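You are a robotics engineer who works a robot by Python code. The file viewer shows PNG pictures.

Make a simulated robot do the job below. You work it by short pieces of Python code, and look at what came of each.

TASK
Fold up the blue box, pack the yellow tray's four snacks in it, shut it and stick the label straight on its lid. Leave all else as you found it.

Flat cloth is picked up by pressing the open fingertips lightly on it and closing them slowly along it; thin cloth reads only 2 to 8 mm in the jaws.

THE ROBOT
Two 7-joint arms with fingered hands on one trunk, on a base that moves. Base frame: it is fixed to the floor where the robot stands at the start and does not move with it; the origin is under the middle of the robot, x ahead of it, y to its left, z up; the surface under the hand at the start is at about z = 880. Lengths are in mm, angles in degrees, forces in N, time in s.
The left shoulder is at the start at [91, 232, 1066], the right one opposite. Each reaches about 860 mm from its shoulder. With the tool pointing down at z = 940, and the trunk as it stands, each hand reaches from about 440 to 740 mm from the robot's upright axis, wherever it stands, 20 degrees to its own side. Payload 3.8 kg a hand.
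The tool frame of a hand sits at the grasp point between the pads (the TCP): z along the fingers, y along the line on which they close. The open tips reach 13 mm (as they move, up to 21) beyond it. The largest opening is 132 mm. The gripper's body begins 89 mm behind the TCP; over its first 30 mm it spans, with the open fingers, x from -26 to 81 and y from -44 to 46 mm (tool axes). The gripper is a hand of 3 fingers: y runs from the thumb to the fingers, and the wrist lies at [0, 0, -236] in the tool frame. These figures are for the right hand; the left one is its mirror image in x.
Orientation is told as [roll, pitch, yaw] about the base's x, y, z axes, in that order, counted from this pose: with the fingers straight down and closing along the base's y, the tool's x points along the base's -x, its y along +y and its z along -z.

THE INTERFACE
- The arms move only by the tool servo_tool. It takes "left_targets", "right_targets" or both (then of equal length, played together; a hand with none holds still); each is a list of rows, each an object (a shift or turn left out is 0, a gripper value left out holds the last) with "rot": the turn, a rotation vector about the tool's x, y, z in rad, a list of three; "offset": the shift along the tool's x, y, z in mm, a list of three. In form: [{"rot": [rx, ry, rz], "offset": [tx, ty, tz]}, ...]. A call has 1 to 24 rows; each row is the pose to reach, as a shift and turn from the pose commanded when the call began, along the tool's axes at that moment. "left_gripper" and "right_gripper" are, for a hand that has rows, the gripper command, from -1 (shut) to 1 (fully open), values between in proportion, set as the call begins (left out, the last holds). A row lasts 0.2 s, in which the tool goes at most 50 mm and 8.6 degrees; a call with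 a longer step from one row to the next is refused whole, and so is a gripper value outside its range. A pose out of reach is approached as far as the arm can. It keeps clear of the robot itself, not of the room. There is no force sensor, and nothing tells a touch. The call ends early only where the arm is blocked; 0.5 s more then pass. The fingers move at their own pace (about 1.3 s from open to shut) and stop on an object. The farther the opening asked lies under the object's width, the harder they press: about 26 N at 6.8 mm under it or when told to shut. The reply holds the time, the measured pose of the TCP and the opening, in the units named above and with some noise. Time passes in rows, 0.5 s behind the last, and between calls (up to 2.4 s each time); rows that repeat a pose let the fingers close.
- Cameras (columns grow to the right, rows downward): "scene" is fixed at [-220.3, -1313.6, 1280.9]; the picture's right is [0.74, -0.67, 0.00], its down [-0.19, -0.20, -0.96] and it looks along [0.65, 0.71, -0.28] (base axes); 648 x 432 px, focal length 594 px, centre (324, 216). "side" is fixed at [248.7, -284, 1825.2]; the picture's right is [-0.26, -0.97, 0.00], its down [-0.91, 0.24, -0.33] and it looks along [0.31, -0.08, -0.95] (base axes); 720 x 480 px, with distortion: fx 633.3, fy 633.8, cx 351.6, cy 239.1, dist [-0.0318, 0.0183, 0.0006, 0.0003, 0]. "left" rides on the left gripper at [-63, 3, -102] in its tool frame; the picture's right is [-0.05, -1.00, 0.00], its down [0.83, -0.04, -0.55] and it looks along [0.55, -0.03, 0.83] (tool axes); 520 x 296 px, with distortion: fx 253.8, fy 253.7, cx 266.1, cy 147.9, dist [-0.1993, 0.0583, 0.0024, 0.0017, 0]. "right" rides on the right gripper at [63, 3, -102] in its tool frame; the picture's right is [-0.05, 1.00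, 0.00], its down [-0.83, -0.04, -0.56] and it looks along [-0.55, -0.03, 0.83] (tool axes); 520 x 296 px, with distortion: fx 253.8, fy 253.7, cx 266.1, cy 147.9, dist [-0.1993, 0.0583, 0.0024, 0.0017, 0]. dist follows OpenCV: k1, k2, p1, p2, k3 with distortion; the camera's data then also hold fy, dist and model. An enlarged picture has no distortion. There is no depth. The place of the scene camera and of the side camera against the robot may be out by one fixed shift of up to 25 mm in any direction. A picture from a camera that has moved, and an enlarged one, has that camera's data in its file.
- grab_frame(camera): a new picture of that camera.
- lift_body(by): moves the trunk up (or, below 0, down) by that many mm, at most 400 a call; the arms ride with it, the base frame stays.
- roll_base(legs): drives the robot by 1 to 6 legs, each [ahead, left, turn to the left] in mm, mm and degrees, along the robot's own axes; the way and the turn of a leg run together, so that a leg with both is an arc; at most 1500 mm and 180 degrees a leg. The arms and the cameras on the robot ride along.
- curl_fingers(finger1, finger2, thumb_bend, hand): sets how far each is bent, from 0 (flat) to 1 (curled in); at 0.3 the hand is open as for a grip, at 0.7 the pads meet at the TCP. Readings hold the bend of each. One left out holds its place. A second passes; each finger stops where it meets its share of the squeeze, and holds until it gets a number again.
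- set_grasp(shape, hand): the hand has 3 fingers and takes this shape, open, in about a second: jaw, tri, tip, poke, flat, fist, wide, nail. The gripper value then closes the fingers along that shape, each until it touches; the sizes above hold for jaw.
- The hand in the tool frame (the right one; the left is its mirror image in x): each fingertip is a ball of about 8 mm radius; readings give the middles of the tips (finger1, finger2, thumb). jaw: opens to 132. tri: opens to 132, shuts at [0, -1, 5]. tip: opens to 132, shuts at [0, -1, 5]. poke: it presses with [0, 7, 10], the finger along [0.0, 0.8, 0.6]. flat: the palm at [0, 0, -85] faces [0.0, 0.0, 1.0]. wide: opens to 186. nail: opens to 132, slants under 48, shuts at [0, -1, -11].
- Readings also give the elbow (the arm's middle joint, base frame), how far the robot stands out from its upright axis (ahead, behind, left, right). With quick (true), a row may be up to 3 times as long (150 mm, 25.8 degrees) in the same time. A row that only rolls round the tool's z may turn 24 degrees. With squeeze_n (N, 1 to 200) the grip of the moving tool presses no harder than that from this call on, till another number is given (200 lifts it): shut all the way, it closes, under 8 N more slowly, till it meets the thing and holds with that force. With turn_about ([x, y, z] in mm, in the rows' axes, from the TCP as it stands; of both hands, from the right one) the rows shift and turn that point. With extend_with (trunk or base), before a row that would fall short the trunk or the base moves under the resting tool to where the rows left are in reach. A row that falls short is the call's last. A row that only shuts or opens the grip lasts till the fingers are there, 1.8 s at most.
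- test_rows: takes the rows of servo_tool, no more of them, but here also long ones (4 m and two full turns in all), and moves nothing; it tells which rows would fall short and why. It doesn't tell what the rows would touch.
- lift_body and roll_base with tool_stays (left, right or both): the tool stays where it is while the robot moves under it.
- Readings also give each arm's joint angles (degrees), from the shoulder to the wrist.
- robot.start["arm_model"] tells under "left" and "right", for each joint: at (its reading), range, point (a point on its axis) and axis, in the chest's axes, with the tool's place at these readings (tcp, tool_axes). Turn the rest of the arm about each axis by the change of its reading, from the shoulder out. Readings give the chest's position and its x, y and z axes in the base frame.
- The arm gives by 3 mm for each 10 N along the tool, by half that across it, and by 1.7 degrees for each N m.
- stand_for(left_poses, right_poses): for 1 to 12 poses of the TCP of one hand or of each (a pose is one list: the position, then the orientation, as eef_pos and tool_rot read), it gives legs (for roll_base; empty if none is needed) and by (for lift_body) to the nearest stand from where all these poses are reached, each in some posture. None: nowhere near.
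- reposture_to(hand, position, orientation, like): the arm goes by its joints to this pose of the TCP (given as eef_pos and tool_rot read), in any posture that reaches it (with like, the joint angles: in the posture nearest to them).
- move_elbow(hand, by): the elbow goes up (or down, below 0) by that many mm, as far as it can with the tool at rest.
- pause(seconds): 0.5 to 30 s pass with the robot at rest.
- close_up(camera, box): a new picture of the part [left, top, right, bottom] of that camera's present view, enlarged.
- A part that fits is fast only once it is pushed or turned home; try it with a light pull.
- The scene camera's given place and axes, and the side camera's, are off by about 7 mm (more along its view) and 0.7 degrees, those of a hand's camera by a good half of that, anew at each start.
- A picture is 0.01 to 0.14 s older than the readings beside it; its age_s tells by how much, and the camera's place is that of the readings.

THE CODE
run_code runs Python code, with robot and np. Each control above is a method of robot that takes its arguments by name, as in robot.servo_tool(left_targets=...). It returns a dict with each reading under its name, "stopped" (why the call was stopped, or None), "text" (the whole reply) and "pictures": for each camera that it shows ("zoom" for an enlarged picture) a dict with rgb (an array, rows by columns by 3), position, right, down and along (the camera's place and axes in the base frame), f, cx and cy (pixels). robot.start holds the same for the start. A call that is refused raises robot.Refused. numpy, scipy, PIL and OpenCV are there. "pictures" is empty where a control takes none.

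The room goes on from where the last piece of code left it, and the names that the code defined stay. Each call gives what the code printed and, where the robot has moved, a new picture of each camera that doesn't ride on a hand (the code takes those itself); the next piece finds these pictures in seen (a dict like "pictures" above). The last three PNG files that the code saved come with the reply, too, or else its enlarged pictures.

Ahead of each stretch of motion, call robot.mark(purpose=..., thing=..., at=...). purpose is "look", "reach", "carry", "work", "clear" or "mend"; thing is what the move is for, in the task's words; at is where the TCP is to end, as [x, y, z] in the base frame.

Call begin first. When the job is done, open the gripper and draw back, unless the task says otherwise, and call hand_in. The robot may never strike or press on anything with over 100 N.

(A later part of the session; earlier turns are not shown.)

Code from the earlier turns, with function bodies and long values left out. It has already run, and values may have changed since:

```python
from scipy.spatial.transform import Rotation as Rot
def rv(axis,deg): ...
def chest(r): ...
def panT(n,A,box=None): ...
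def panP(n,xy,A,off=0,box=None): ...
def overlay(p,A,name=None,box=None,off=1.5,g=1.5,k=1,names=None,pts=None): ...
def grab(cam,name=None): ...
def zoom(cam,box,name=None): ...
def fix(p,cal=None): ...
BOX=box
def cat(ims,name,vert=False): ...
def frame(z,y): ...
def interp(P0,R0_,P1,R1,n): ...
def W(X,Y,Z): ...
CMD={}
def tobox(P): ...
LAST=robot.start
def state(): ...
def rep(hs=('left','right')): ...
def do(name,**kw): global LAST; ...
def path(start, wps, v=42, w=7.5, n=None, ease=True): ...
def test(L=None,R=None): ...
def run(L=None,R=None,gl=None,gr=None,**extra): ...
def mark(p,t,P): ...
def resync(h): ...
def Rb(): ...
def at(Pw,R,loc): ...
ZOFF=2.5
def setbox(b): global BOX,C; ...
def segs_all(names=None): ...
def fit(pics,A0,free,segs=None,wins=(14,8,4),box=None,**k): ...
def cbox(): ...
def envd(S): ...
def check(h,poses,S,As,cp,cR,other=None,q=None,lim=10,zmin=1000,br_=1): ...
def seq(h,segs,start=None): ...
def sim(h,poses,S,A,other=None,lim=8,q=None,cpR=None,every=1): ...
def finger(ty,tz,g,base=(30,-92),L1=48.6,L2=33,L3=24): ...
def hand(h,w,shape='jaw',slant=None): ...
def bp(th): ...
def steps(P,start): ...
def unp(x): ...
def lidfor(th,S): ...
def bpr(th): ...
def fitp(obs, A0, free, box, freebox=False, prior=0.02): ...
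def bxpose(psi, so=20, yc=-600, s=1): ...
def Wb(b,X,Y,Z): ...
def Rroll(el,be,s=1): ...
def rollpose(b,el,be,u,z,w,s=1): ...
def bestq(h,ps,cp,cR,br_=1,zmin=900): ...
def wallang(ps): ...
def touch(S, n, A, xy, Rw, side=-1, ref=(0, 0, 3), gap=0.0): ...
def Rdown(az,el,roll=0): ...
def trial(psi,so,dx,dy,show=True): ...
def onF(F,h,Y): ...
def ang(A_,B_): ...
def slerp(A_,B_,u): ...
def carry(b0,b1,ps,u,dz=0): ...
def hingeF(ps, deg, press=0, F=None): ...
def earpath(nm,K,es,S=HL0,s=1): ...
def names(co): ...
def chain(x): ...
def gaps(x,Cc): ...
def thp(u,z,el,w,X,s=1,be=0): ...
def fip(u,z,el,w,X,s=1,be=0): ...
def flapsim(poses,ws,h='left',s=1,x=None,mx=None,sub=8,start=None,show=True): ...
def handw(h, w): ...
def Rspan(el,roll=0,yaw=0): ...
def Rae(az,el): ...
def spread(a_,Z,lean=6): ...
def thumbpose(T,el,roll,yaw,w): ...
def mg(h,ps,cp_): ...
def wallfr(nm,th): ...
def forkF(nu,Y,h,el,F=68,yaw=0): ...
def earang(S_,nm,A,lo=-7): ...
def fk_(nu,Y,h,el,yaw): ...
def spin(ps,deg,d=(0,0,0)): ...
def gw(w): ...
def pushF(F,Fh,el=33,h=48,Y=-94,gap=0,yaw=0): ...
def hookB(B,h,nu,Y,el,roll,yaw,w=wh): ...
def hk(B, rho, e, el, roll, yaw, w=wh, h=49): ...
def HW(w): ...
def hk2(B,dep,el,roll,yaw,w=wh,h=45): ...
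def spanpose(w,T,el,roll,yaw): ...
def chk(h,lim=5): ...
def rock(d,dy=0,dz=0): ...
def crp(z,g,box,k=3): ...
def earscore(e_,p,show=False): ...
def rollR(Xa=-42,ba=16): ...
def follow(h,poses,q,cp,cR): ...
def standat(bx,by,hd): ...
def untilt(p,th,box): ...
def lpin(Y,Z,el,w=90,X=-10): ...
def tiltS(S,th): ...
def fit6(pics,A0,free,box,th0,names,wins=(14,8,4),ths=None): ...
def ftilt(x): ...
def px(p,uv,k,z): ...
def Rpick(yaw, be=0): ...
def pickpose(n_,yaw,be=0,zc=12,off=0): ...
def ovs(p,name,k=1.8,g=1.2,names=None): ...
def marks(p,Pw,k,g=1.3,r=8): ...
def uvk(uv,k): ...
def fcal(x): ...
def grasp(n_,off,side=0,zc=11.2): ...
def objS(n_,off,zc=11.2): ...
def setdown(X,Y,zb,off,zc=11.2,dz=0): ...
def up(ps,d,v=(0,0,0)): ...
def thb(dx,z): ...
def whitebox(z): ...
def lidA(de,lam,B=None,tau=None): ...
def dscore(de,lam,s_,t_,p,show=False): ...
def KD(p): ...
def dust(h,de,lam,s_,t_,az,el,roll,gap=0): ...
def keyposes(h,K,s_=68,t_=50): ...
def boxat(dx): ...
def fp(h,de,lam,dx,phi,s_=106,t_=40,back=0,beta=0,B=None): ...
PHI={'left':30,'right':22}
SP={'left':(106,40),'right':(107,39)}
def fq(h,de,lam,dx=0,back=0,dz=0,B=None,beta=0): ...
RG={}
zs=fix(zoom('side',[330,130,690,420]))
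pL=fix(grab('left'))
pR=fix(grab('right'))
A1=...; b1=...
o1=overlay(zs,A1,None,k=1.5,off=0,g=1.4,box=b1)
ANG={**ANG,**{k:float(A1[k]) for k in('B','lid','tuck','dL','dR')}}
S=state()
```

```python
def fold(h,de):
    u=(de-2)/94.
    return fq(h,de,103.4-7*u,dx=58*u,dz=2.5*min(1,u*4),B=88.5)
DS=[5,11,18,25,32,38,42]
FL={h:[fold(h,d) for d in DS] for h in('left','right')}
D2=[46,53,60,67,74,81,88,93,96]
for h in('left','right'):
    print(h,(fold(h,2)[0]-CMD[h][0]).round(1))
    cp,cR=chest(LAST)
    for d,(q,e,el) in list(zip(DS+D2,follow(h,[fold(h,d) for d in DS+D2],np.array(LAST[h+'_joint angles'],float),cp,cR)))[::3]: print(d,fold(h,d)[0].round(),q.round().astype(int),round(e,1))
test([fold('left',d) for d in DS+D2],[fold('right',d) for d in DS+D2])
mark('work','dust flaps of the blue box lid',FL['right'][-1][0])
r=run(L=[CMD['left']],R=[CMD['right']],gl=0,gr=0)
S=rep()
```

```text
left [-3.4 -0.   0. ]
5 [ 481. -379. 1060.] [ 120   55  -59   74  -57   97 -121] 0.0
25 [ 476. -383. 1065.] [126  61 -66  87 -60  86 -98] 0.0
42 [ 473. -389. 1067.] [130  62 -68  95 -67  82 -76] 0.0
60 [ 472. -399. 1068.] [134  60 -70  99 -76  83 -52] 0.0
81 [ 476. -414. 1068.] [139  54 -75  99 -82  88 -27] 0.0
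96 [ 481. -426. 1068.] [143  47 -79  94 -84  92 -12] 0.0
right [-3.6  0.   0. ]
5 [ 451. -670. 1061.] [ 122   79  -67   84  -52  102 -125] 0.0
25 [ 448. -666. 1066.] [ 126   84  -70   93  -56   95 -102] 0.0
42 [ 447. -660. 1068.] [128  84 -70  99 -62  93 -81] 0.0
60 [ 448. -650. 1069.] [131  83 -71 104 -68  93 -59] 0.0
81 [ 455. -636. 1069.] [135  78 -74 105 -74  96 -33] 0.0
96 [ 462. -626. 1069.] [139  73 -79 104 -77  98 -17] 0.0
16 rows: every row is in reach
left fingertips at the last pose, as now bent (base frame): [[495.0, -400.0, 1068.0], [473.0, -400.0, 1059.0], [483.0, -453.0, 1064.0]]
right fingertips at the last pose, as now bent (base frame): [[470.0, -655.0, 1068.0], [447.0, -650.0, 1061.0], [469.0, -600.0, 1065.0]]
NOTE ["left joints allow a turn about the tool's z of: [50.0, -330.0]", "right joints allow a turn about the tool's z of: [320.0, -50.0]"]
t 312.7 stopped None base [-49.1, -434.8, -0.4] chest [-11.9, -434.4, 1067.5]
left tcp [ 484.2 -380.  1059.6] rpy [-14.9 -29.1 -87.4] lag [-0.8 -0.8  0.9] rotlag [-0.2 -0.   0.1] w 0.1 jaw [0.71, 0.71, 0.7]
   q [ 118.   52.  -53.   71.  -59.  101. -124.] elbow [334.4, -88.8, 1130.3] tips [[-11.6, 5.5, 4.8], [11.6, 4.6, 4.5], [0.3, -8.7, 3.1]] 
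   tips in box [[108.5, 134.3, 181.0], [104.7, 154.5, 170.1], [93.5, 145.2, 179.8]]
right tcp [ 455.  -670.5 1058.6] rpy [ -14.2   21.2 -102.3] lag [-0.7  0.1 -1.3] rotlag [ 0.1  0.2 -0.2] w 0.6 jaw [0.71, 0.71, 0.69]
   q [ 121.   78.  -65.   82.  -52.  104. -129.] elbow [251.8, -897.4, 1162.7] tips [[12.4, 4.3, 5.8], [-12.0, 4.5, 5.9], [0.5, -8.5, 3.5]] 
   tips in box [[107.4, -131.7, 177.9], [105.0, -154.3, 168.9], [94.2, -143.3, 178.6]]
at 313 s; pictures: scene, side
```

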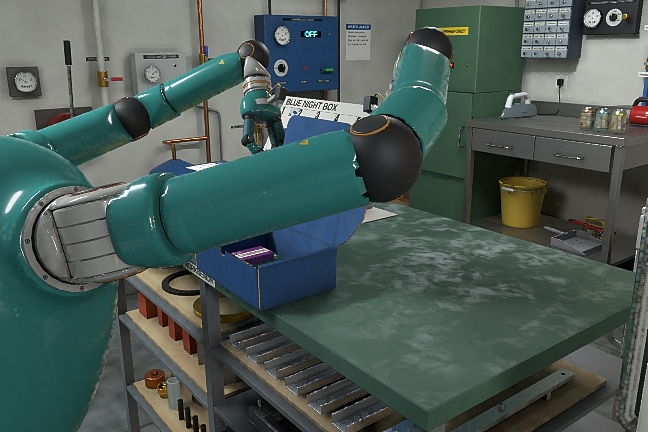

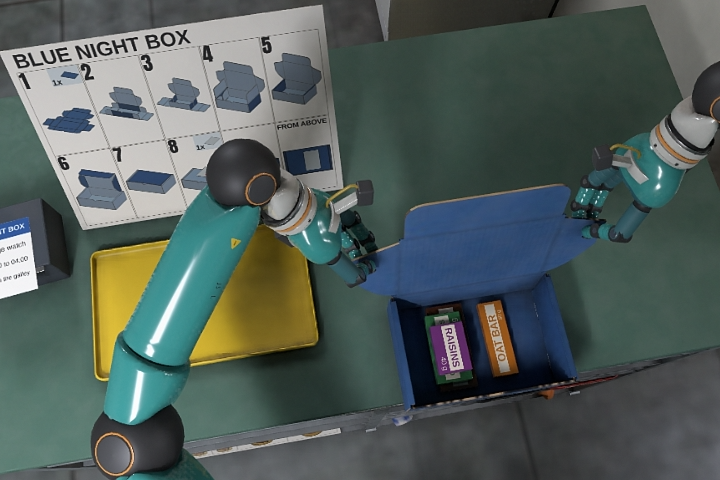

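```python
def fp(h,de,lam,dx,phi,s_=106,t_=40,back=0,beta=0,B=None):
    sg=-1 if h=='right' else 1;A_=lidA(de,lam,B=B);R,t=panT('dR' if h=='right' else 'dL',A_,boxat(dx))
    es,et,n=R[:,0],sg*R[:,1],R[:,2];f=np.radians(phi)
    z=-(np.cos(f)*es+np.sin(f)*et);Rw=frame(z,-n)@rv([1,0,0],beta)
    return at(t+R@np.array([145+s_,sg*(105+t_),0])-back*z,Rw,(0,-1.7,4.5))
FL={h:[fold(h,d) for d in DS] for h in('left','right')}
r=run(L=FL['left'],R=FL['right'])
S=rep()
zs=fix(zoom('side',[330,130,690,420]))
u=40/94;Ae=lidA(42,103.4-7*u,B=88.5);be={'c':boxat(58*u)['c']+[0,0,ZOFF],'yaw':BOX['yaw']}
overlay(zs,Ae,'a.png',k=2,off=0,g=1.4,box=be,pts=np.vstack([S['left_w'],S['right_w']]))
pL=fix(grab('left'));pR=fix(grab('right'))
cat([overlay(pL,Ae,None,k=1.5,off=0,g=1.4,box=be),overlay(pR,Ae,None,k=1.5,off=0,g=1.4,box=be)],'b.png')
```

```text
NOTE ["left joints allow a turn about the tool's z of: [100.0, -270.0]", "right joints allow a turn about the tool's z of: [260.0, -90.0]"]
t 314.5 stopped None base [-49.1, -434.8, -0.4] chest [-9.7, -434.7, 1063.9]
left tcp [ 476.7 -386.4 1068. ] rpy [ -8.  -22.5 -50.2] lag [2.1 1.8 1.1] rotlag [ 0.4 -0.1  0.1] w 0.1 jaw [0.71, 0.71, 0.7]
   q [126.  61. -62.  94. -70.  86. -75.] elbow [307.7, -53.4, 1171.4] tips [[-11.6, 5.5, 4.8], [12.1, 6.5, 5.8], [0.5, -8.2, 3.3]] 
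   tips in box [[108.3, 134.0, 188.3], [93.5, 149.6, 178.2], [90.0, 133.2, 186.8]]
right tcp [ 449.7 -663.  1068.2] rpy [  -7.9   14.6 -140.6] lag [ 1.8 -2.2  0.2] rotlag [-0.2  0.1 -0.2] w 0.6 jaw [0.71, 0.71, 0.69]
   q [130.  85. -71.  99. -62.  93. -82.] elbow [216.4, -913.2, 1187.1] tips [[12.4, 4.3, 5.8], [-12.1, 6.0, 5.5], [-0.1, -8.1, 2.0]] 
   tips in box [[109.1, -131.1, 186.2], [93.6, -149.2, 180.1], [91.3, -132.4, 188.3]]
at 314 s; pictures: scene, side, a.png, b.png
```

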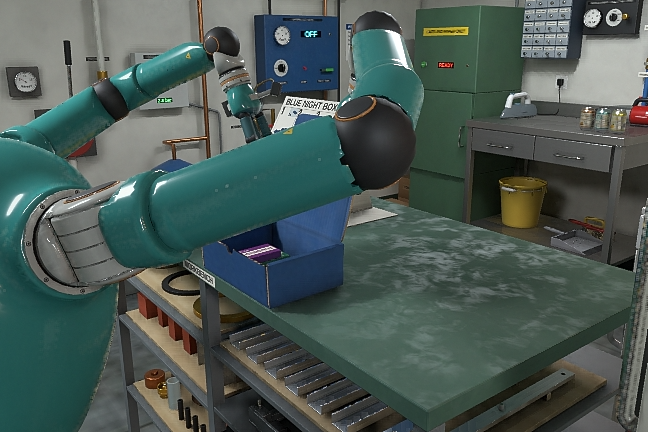

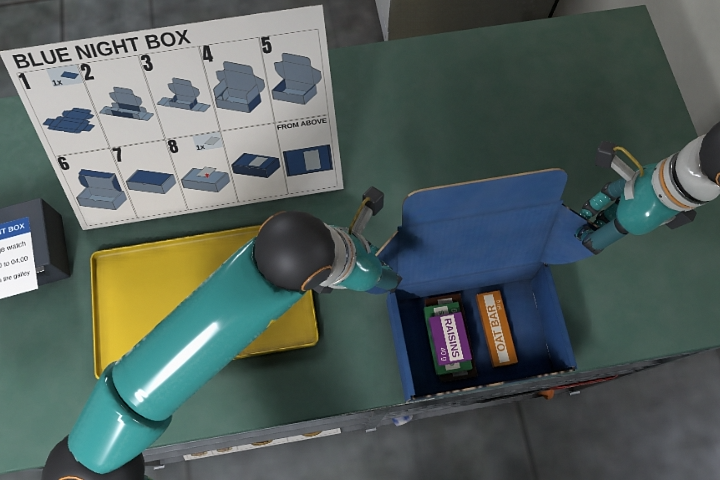

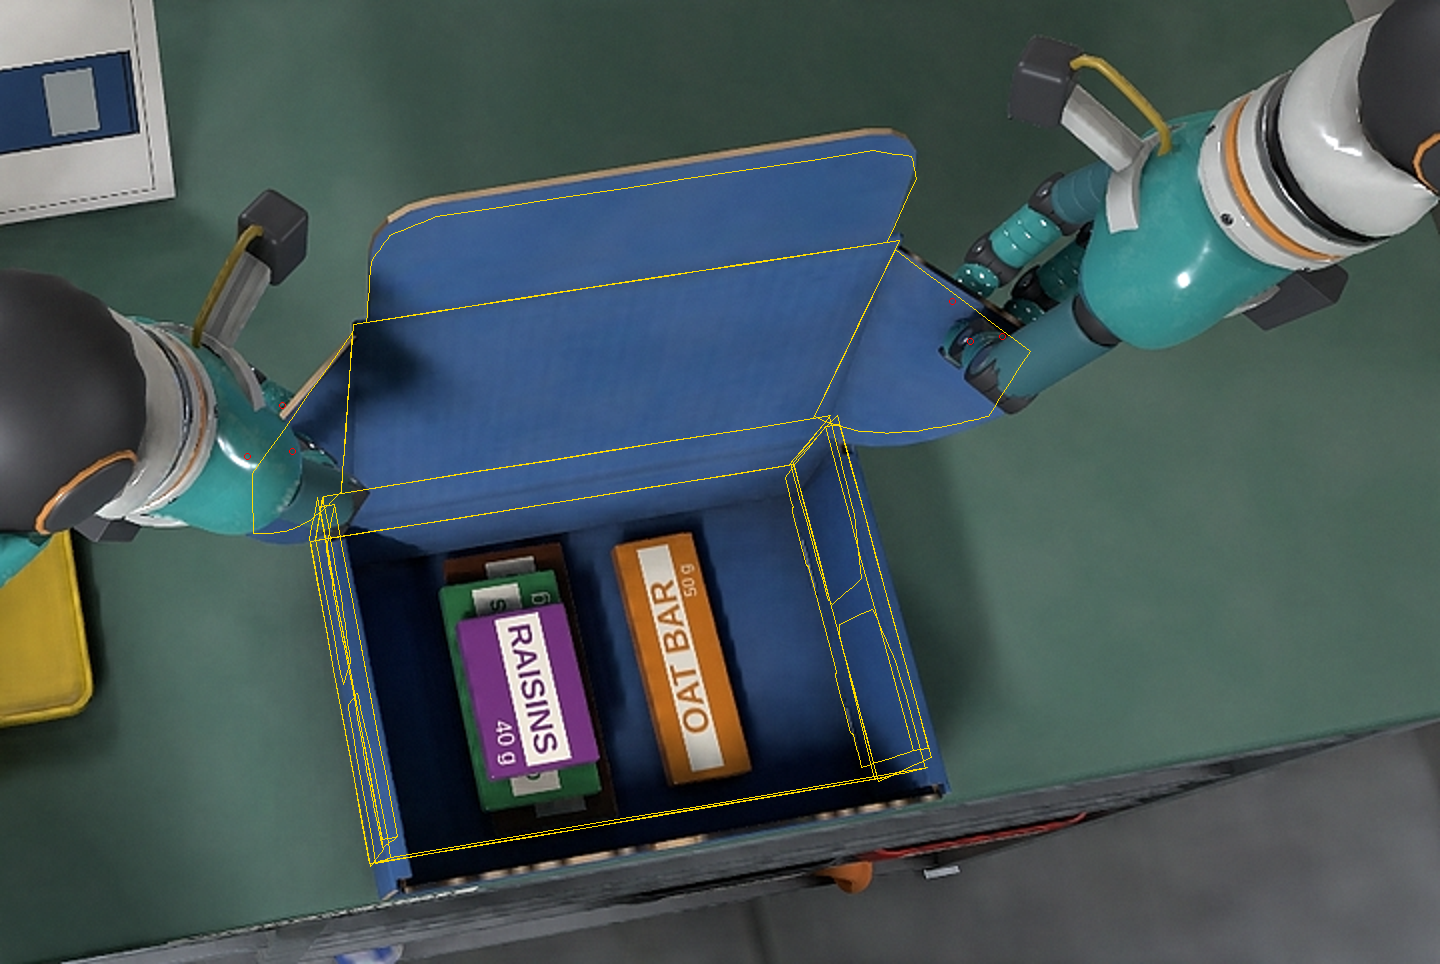

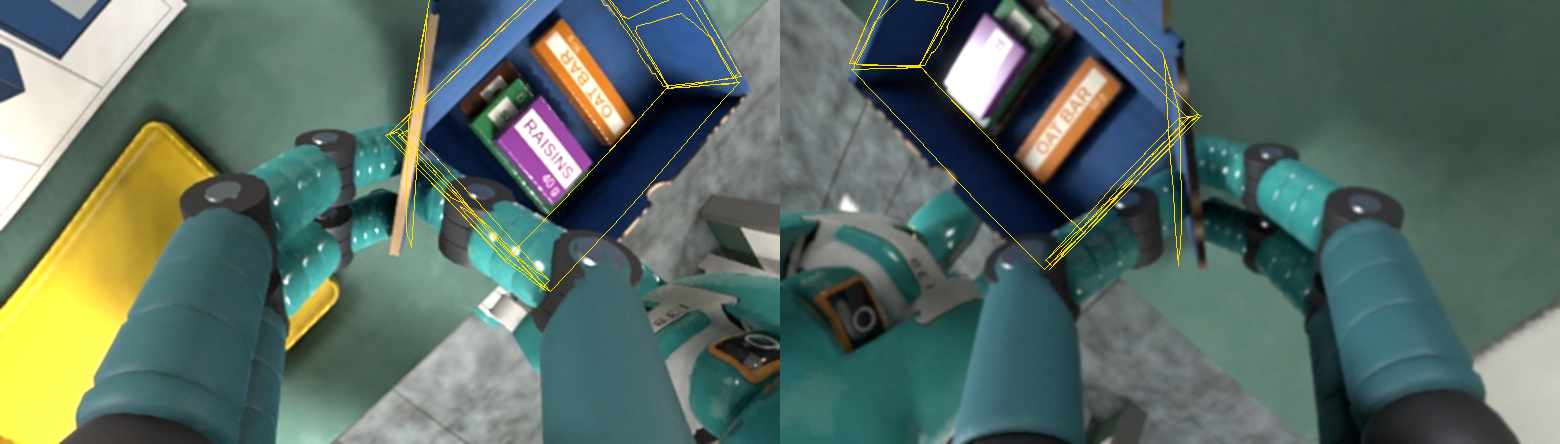

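```python
D2=[46,53,60,67,74,81,88,94,98]
FL={h:[up(fold(h,d),1.0*min(1,(d-42)/30)) for d in D2] for h in('left','right')}
mark('work','dust flaps of the blue box lid',FL['right'][-1][0])
r=run(L=FL['left'],R=FL['right'])
S=rep()
zs=fix(zoom('side',[330,130,690,420]))
u=96/94;Ae=lidA(95,101,B=87);be={'c':boxat(46)['c']+[0,0,ZOFF],'yaw':BOX['yaw']}
overlay(zs,Ae,'a.png',k=2,off=0,g=1.4,box=be,pts=np.vstack([S['left_w'],S['right_w']]))
pL=fix(grab('left'));pR=fix(grab('right'))
cat([overlay(pL,Ae,None,k=1.5,off=0,g=1.4,box=be),overlay(pR,Ae,None,k=1.5,off=0,g=1.4,box=be)],'b.png')
```

```text
NOTE ["left joints allow a turn about the tool's z of: [160.0, -180.0]", "right joints allow a turn about the tool's z of: [190.0, -160.0]"]
t 316.7 stopped None base [-49.1, -434.8, -0.4] chest [-9.7, -434.6, 1064.4]
left tcp [ 482.  -424.8 1069.2] rpy [  1.3 -23.7   1.6] lag [-0.2  1.1  0.4] rotlag [0.3 0.1 0. ] w 0.1 jaw [0.71, 0.71, 0.7]
   q [141.  46. -75.  94. -87.  97. -10.] elbow [318.1, -145.5, 1225.6] tips [[-11.6, 5.5, 4.8], [12.5, 5.3, 4.8], [0.5, -8.2, 3.3]] 
   tips in box [[116.6, 109.1, 190.6], [94.8, 106.0, 180.9], [106.9, 94.0, 186.8]]
right tcp [ 461.8 -627.3 1068.5] rpy [  1.2  15.7 166.2] lag [-1.5 -0.4 -1.4] rotlag [-0.3  0.2 -0.3] w 0.6 jaw [0.71, 0.71, 0.69]
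   q [140.  72. -79. 103. -77. 100. -14.] elbow [256.0, -856.9, 1222.1] tips [[12.4, 4.3, 5.8], [-12.1, 6.0, 5.5], [1.0, -9.4, 3.1]] 
   tips in box [[118.2, -107.9, 187.4], [94.5, -106.3, 181.1], [108.6, -92.6, 186.6]]
at 317 s; pictures: scene, side, a.png, b.png
```

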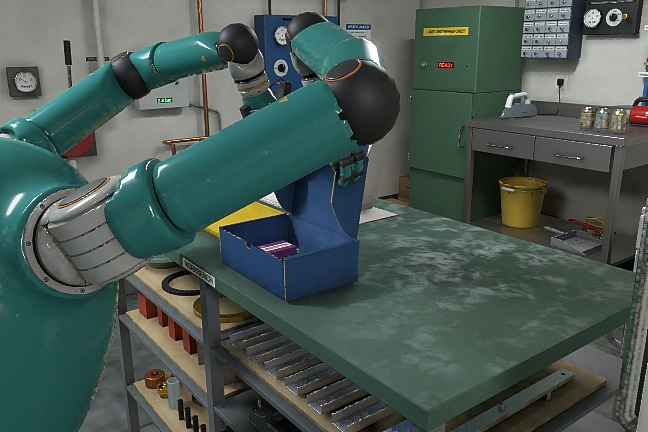

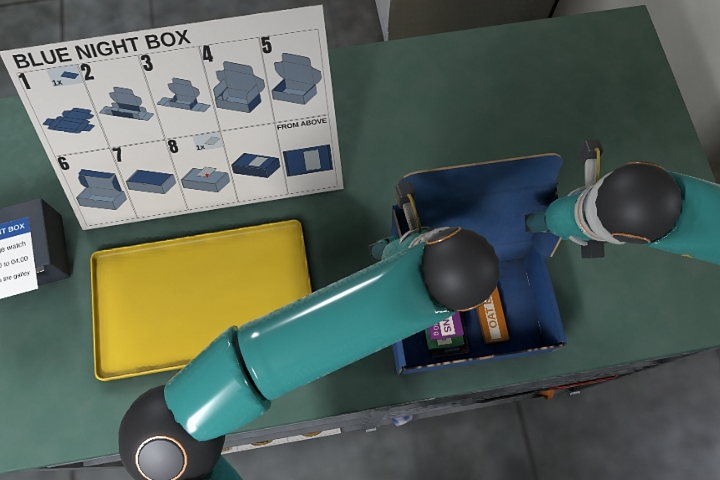

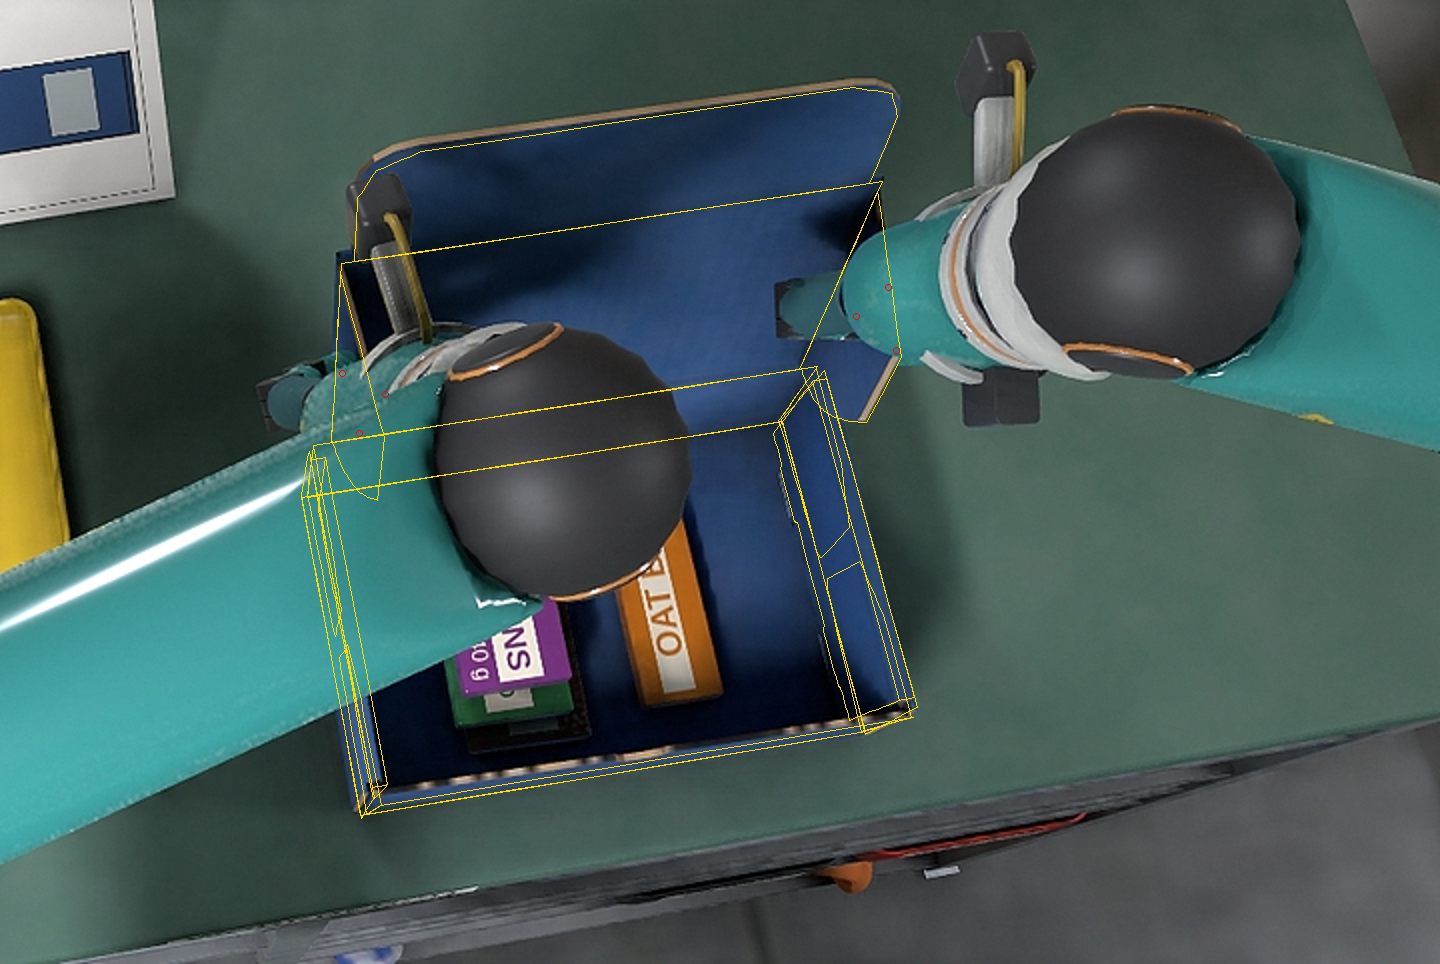

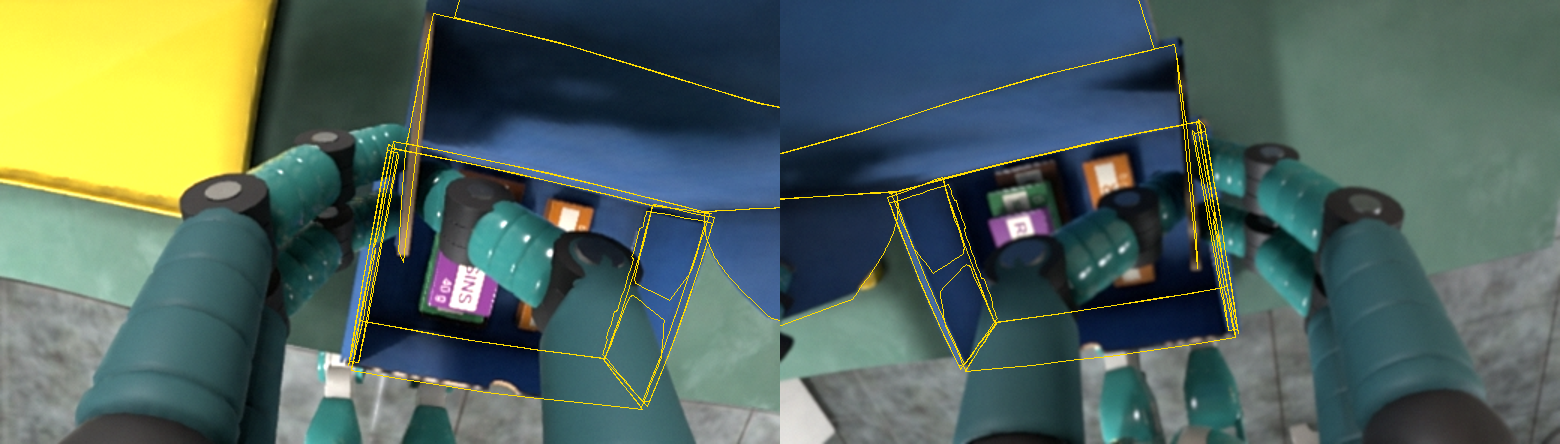

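```python
zc=fix(zoom('scene',[200,120,400,320]))
b1,A1=fit([zs,zc],{**Ae,'F':86},['lid','tuck','dL','dR'],segs=segs_all(['lid','tuck','dL','dR','oR','sL','F']),wins=(7,4,3),box=be)
print(b1,{k:round(float(A1[k]),1) for k in('B','lid','tuck','dL','dR')})
overlay(zc,A1,'a.png',k=1.8,off=0,g=1.4,box=b1)
cat([overlay(pL,A1,None,k=1.5,off=0,g=1.4,box=b1),overlay(pR,A1,None,k=1.5,off=0,g=1.4,box=b1)],'b.png')
overlay(zs,A1,'c.png',k=1.6,off=0,g=1.4,box=b1)
cb={'c':b1['c']-[0,0,ZOFF],'yaw':b1['yaw']}
for h,n_ in(('left','dL'),('right','dR')):
    R_,t_=panT(n_,A1,cb);print(h,((S[h+'_w']-t_)@R_-[145,105 if h=='left' else -105,0]).round(1).tolist(),'z',(S[h][1][:,2]@R_).round(2))
print({k:v for k,v in LAST.items() if 'trunk' in k or 'stand' in k})
```

```text
['lid', 'tuck', 'dL', 'dR'] [88, 10] [ 414.3 -518.1   -6.6   -7.6   -3.4   90.1   96.9] rms 0.78
{'c': array([ 414.3, -518.1,  883. ]), 'yaw': np.float64(-6.561511979234567)} {'B': 87.0, 'lid': -7.6, 'tuck': -3.4, 'dL': 90.1, 'dR': 96.9}
left [[114.4, 31.1, -2.8], [100.9, 50.8, 0.5], [108.9, 39.8, 12.4]] z [-0.8 -0.6 -0.1]
right [[112.0, -25.6, -7.3], [101.5, -47.8, -8.6], [109.5, -36.9, 6.6]] z [-0.9  0.4 -0. ]
{'trunk travel left (down, up)': [-365.0, 117.0], 'stands out': [568.0, 280.0, 347.0, 486.0]}
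at 317 s; pictures: a.png, b.png, c.png
```

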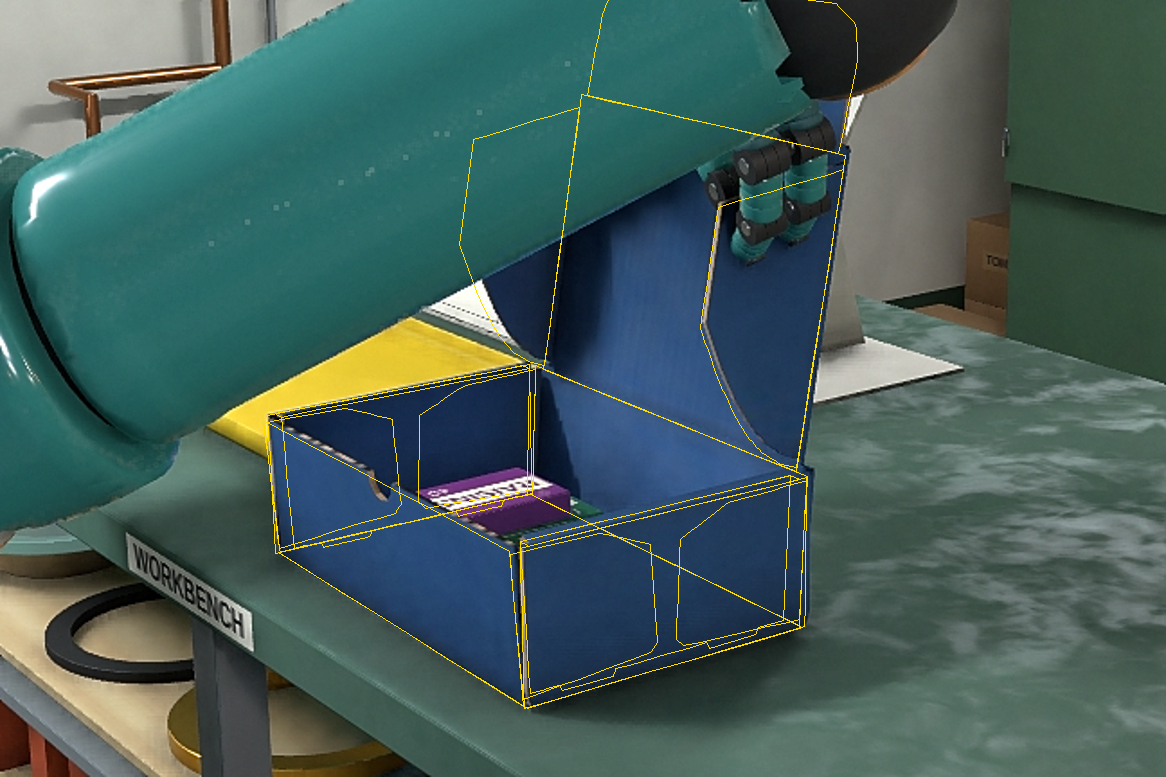

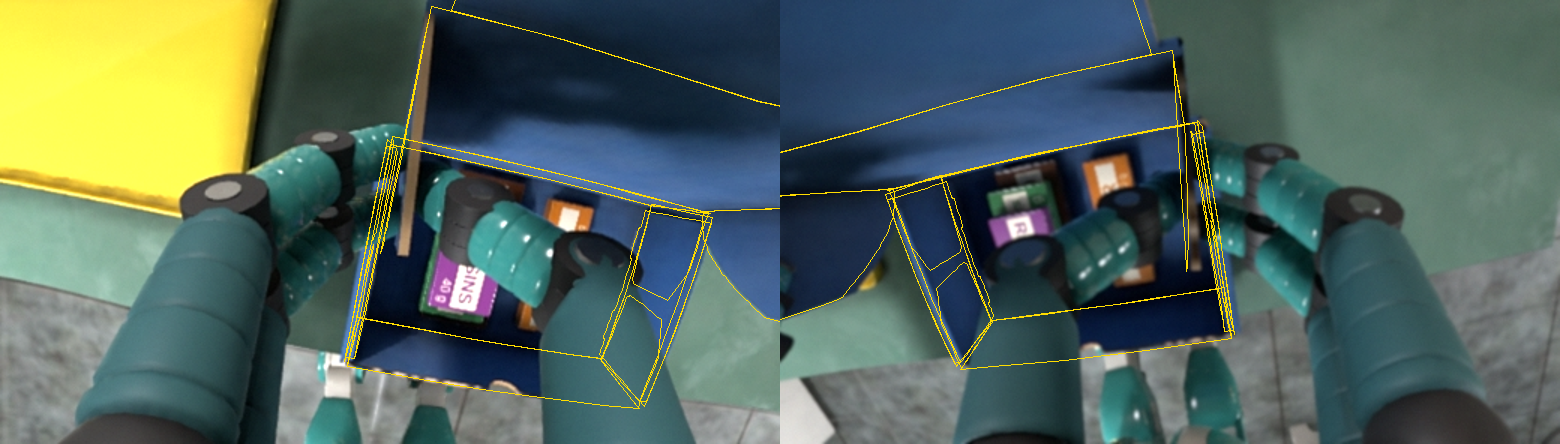

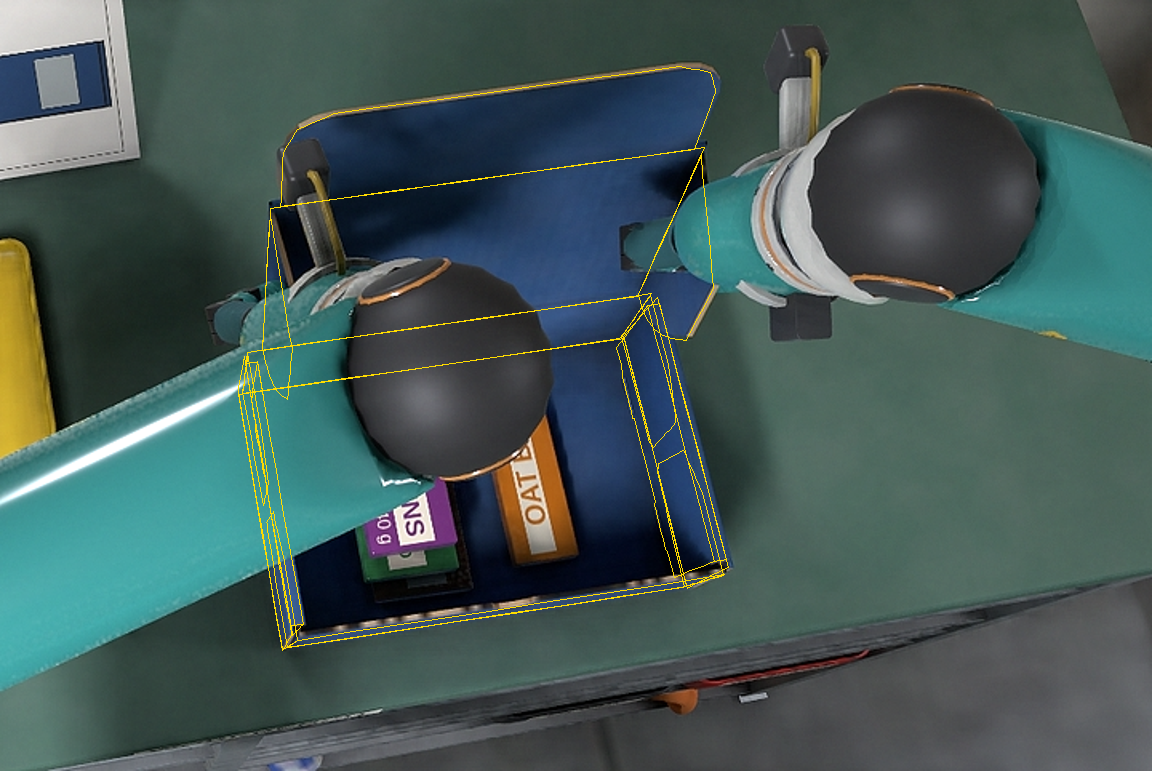

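```python
setbox({'c':np.array([414.0,-519.6,883.]),'yaw':-6.0});ANG={**ANG,'B':87.5,'lid':-8.5,'tuck':-2.,'dL':95.,'dR':95.}
HG=W(76,0,73.5);print(tobox(panP('lid',[145,0],ANG,0,cbox())))
def swing(ps,th,dx=0,dz=0):
    Rr=rv(Rb()@np.array([0,-1.,0]),th);return (HG+Rr@(ps[0]-HG)+Rb()@np.array([dx,0,dz]),Rr@ps[1])
def tuckpt(lam,tau,d,Y,off=9.5,dx=0):
    A_=lidA(90,lam,B=89,tau=tau);return panP('tuck',[289+d,Y],A_,-off,boxat(dx)),A_
E={h:swing(CMD[h],57) for h in('left','right')}
for h in E: print(h,tobox(E[h][0]).round(),E[h][1][:,2].round(2))
for bx,by,hd,lf in((-190,-450,-0.4,0),(-190,-460,-3,0),(-210,-460,-3,0),(-160,-460,-3,100),(-190,-460,-3,100),(-230,-455,-3,0)):
    cp,cR=standat(bx,by,hd);cp=cp+[0,0,lf];print(bx,by,hd,lf)
    for h in('right','left'):
        q=np.array(LAST[h+'_joint angles'],float)
        o=follow(h,[CMD[h]]*3+[swing(CMD[h],t) for t in np.linspace(0,57,9)],q,cp,cR)
        print('  ',h,o[2][0].round().astype(int),round(o[2][1],1),'->',o[-1][0].round().astype(int),round(o[-1][1],1),o[-1][2].round())
```

```text
[77.1  0.  72.4]
left [-31. 100. 122.] [ 1.  -0.  -0.2]
right [ -31. -102.  124.] [ 0.9 -0.1 -0.3]
-190 -450 -0.4 0
   right [139  53 -86  64 -82  95 -36] 0.0 -> [ 128   68  -96  139 -154   97   29] 0.0 [ 146. -865. 1168.]
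   left [140  36 -83  56 -88  89 -37] 0.0 -> [ 139   46 -110  127 -159   94   42] 0.0 [ 189. -160. 1203.]
-190 -460 -3 0
   right [140  47 -86  59 -82  95 -38] 0.0 -> [ 131   63  -99  136 -152   96   31] 0.0 [ 143. -862. 1179.]
   left [139  42 -83  63 -89  89 -35] 0.0 -> [ 137   51 -110  131 -160   96   40] 0.0 [ 199. -157. 1196.]
-210 -460 -3 0
   right [139  43 -86  50 -82  94 -43] 0.0 -> [ 130   62  -98  132 -153   93   29] 0.0 [ 125. -862. 1174.]
   left [139  39 -83  55 -89  89 -39] 0.0 -> [ 135   52 -109  127 -162   93   38] 0.0 [ 180. -150. 1188.]
-160 -460 -3 100
   right [130  55 -85  81 -87  86 -25] 0.0 -> [ 130   51 -119  137 -162  102   51] 0.0 [ 206. -810. 1258.]
   left [131  47 -84  83 -95  82 -21] 0.0 -> [ 140   32 -132  130 -160  102   67] 0.0 [ 241. -259. 1286.]
-190 -460 -3 100
   right [130  51 -86  71 -87  86 -30] 0.0 -> [ 129   53 -117  132 -163   96   47] 1.0 [ 174. -820. 1252.]
   left [130  44 -85  74 -94  81 -27] 0.0 -> [ 138   35 -131  125 -163   97   63] 0.6 [ 213. -241. 1281.]
-230 -455 -3 0
   right [139  38 -86  38 -83  95 -50] 0.0 -> [ 129   63  -97  128 -154   90   26] 0.0 [ 104. -862. 1167.]
   left [139  34 -83  44 -89  88 -45] 0.0 -> [ 135   51 -108  123 -162   90   36] 0.0 [ 162. -147. 1184.]
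at 317 s; pictures: none, as the robot has not moved
```

```python
old={h:CMD[h] for h in('left','right')}
mark('work','lid of the blue box',CMD['right'][0])
r=do('roll_base',legs=[[-160,-22,-2.5]],tool_stays='both')
print([l for l in r['text'].split('\n') if not l.startswith(('left_','right_'))])
for h in('left','right'): resync(h);print(h,(CMD[h][0]-old[h][0]).round(1),np.degrees(Rot.from_matrix(CMD[h][1]@old[h][1].T).as_rotvec()).round(1))
S=rep()
zs=fix(zoom('side',[330,130,690,420]))
overlay(zs,ANG,'a.png',k=1.8,off=0,g=1.4,pts=np.vstack([S['left_w'],S['right_w']]))
pL=fix(grab('left'));pR=fix(grab('right'))
cat([overlay(pL,ANG,None,k=1.5,off=0,g=1.4),overlay(pR,ANG,None,k=1.5,off=0,g=1.4)],'b.png')
TH=[3,9,15,21,27,33,39,45,51,56]
test([swing(old['left'],t) for t in TH],[swing(old['right'],t) for t in TH])
```

```text
['t: 320.7', 'trunk travel left (down, up): [-365.0, 117.0]', 'robot x, y, heading: [-218.3, -452.2, -2.8]', 'stands out: [735.0, 280.0, 311.0, 350.0]', 'chest position: [-172.7, -454.4, 1063.6]', 'chest axes: [[0.8835, -0.042, -0.4665], [0.0475, 0.9989, 0.0001], [0.466, -0.0223, 0.8845]]']
left [-2.   0.6 -0.1] [ 0.1  0.2 -0.1]
right [-5.   0.8 -0.7] [ 0.   0.  -0.1]
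t 320.7 stopped None base [-218.3, -452.2, -2.8] chest [-172.7, -454.4, 1063.6]
left tcp [ 480.3 -425.6 1068.3] rpy [  1.1 -23.6   1.6] lag [ 0.2 -0.3 -0.4] rotlag [0. 0. 0.] w 0.1 jaw [0.71, 0.71, 0.69]
   q [137.  37. -78.  53. -93.  91. -40.] elbow [184.1, -230.7, 1199.6] tips [[-11.6, 5.5, 4.8], [11.9, 5.2, 5.4], [0.5, -8.7, 4.0]] 
   tips in box [[67.8, 107.6, 189.6], [46.7, 104.5, 179.7], [58.5, 92.0, 185.3]]
right tcp [ 459.4 -626.8 1068.5] rpy [  0.9  15.8 166.3] lag [ 1.2 -0.8 -0.7] rotlag [0. 0. 0.] w 0.2 jaw [0.71, 0.71, 0.69]
   q [138.  44. -82.  51. -85.  96. -43.] elbow [148.2, -749.4, 1207.1] tips [[12.4, 4.3, 5.8], [-11.6, 5.1, 5.4], [1.0, -9.4, 3.1]] 
   tips in box [[69.1, -108.0, 187.4], [46.0, -105.7, 181.2], [59.4, -92.8, 186.6]]
10 rows: every row is in reach
left fingertips at the last pose, as now bent (base frame): [[401.0, -410.0, 1013.0], [397.0, -413.0, 989.0], [398.0, -425.0, 1003.0]]
right fingertips at the last pose, as now bent (base frame): [[381.0, -625.0, 1014.0], [374.0, -621.0, 991.0], [379.0, -609.0, 1005.0]]
at 321 s; pictures: scene, side, a.png, b.png
```

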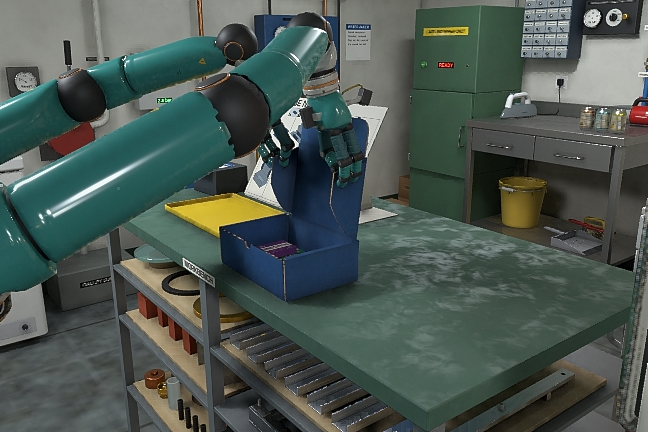

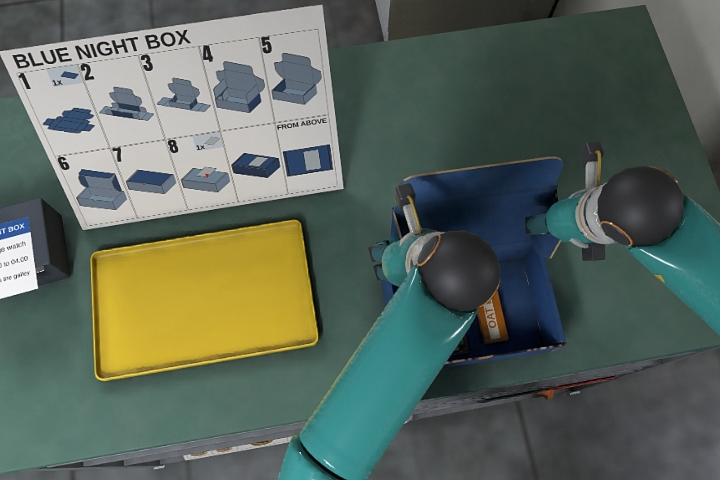

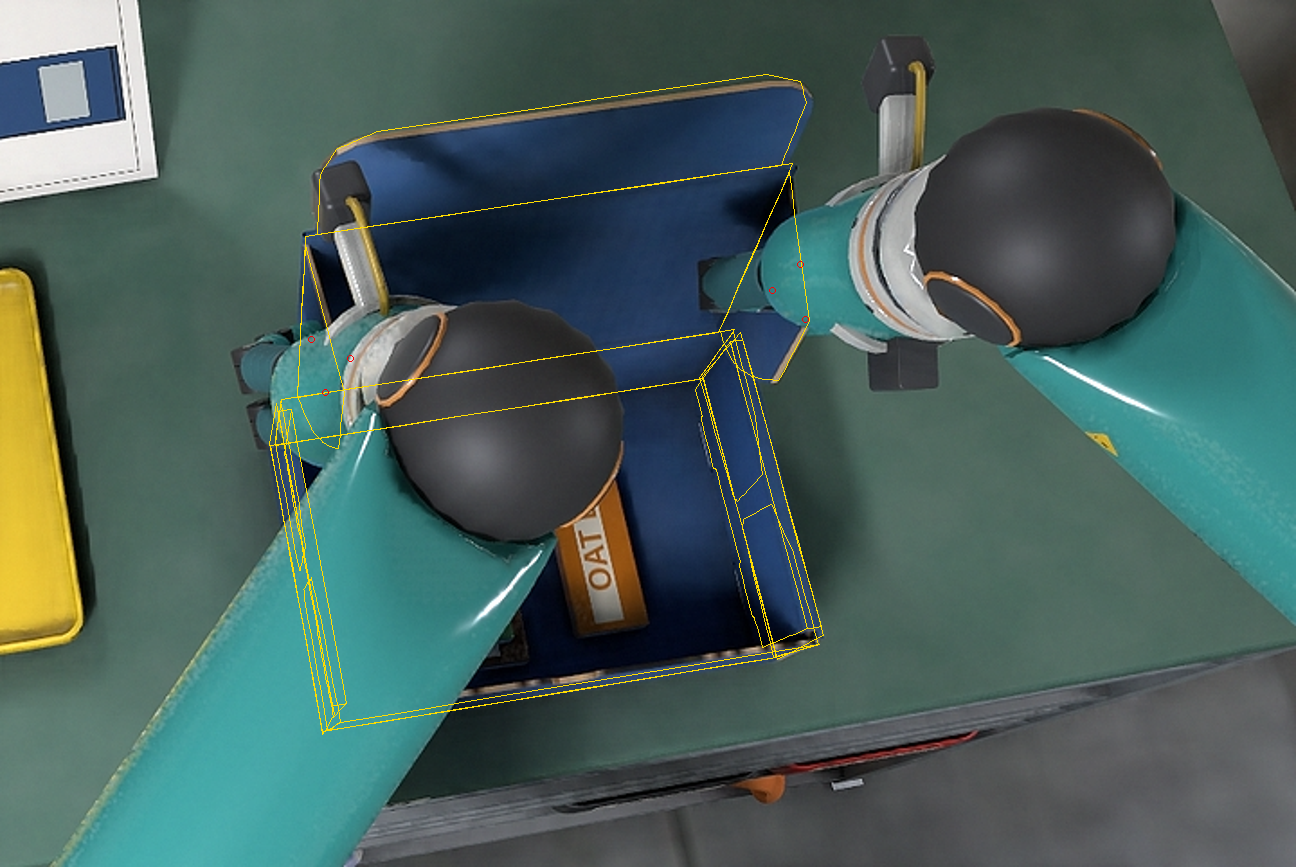

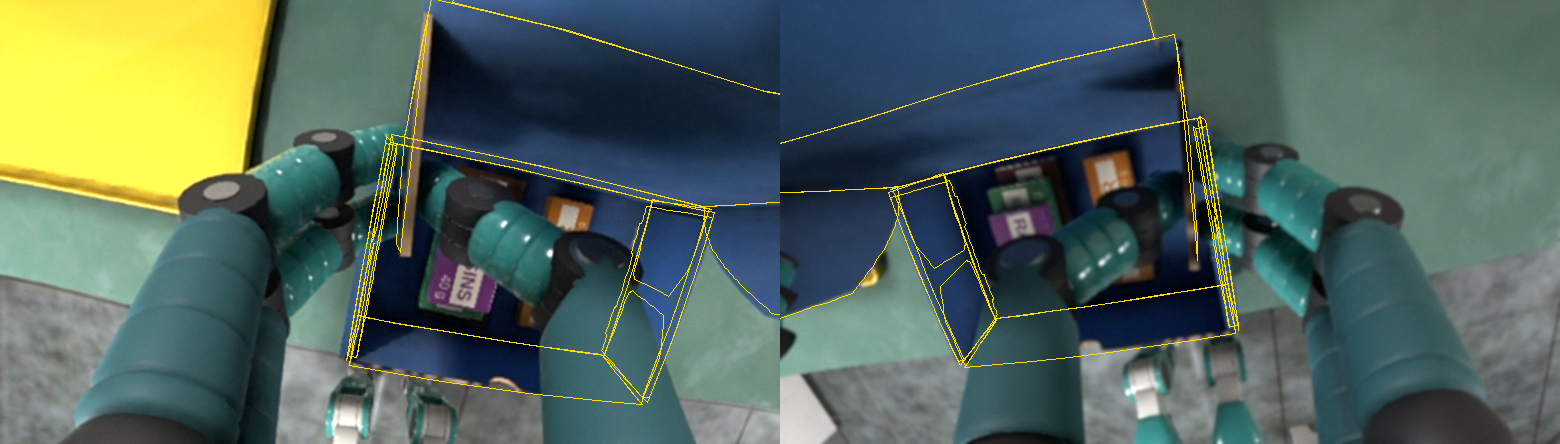

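```python
G0={h:(old[h][0]+Rb()@np.array([-2.5,0,-0.3]),old[h][1]) for h in old}
TH=[3,9,15,21,27,33,38,41]
mark('work','lid of the blue box',swing(G0['right'],41)[0])
r=run(L=[swing(G0['left'],t) for t in TH],R=[swing(G0['right'],t) for t in TH])
S=rep()
zs=fix(zoom('side',[330,130,690,420]));zc=fix(zoom('scene',[200,120,400,320]))
Ae=lidA(95,61,B=89.5,tau=-1)
overlay(zs,Ae,'a.png',k=1.8,off=0,g=1.4,pts=np.vstack([S['left_w'],S['right_w']]))
pL=fix(grab('left'));pR=fix(grab('right'))
cat([overlay(pL,Ae,None,k=1.5,off=0,g=1.6),overlay(pR,Ae,None,k=1.5,off=0,g=1.6)],'b.png')
overlay(zc,Ae,'c.png',k=1.8,off=0,g=1.5)
```

```text
NOTE ["left joints allow a turn about the tool's z of: [210.0, -190.0]", "right joints allow a turn about the tool's z of: [200.0, -200.0]"]
t 322.7 stopped None base [-218.4, -452.2, -2.8] chest [-173.6, -453.8, 1064.1]
left tcp [ 408.6 -417.9 1027.6] rpy [-10.5 -64.2  10.2] lag [-0.4  0.3  1. ] rotlag [ 0.1 -0.1  0. ] w 0.1 jaw [0.71, 0.71, 0.69]
   q [ 129.   56.  -86.  118. -140.   85.   14.] elbow [174.2, -116.8, 1172.6] tips [[-11.6, 5.5, 4.8], [11.9, 5.2, 5.4], [0.5, -8.7, 4.0]] 
   tips in box [[-7.5, 107.8, 156.6], [-16.7, 104.7, 135.2], [-11.6, 92.2, 147.1]]
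right tcp [ 390.4 -620.3 1029.1] rpy [ -8.2  55.9 160.8] lag [ 1.6 -1.3  0.2] rotlag [0.2 0.3 0.1] w 0.2 jaw [0.71, 0.71, 0.69]
   q [ 133.   67.  -87.  120. -128.   83.   10.] elbow [106.0, -868.2, 1193.6] tips [[12.1, 3.7, 5.0], [-11.6, 5.1, 5.4], [1.0, -9.4, 3.1]] 
   tips in box [[-2.6, -108.1, 157.0], [-15.4, -106.4, 137.1], [-8.8, -93.6, 150.0]]
at 323 s; pictures: scene, side, a.png, b.png, c.png
```

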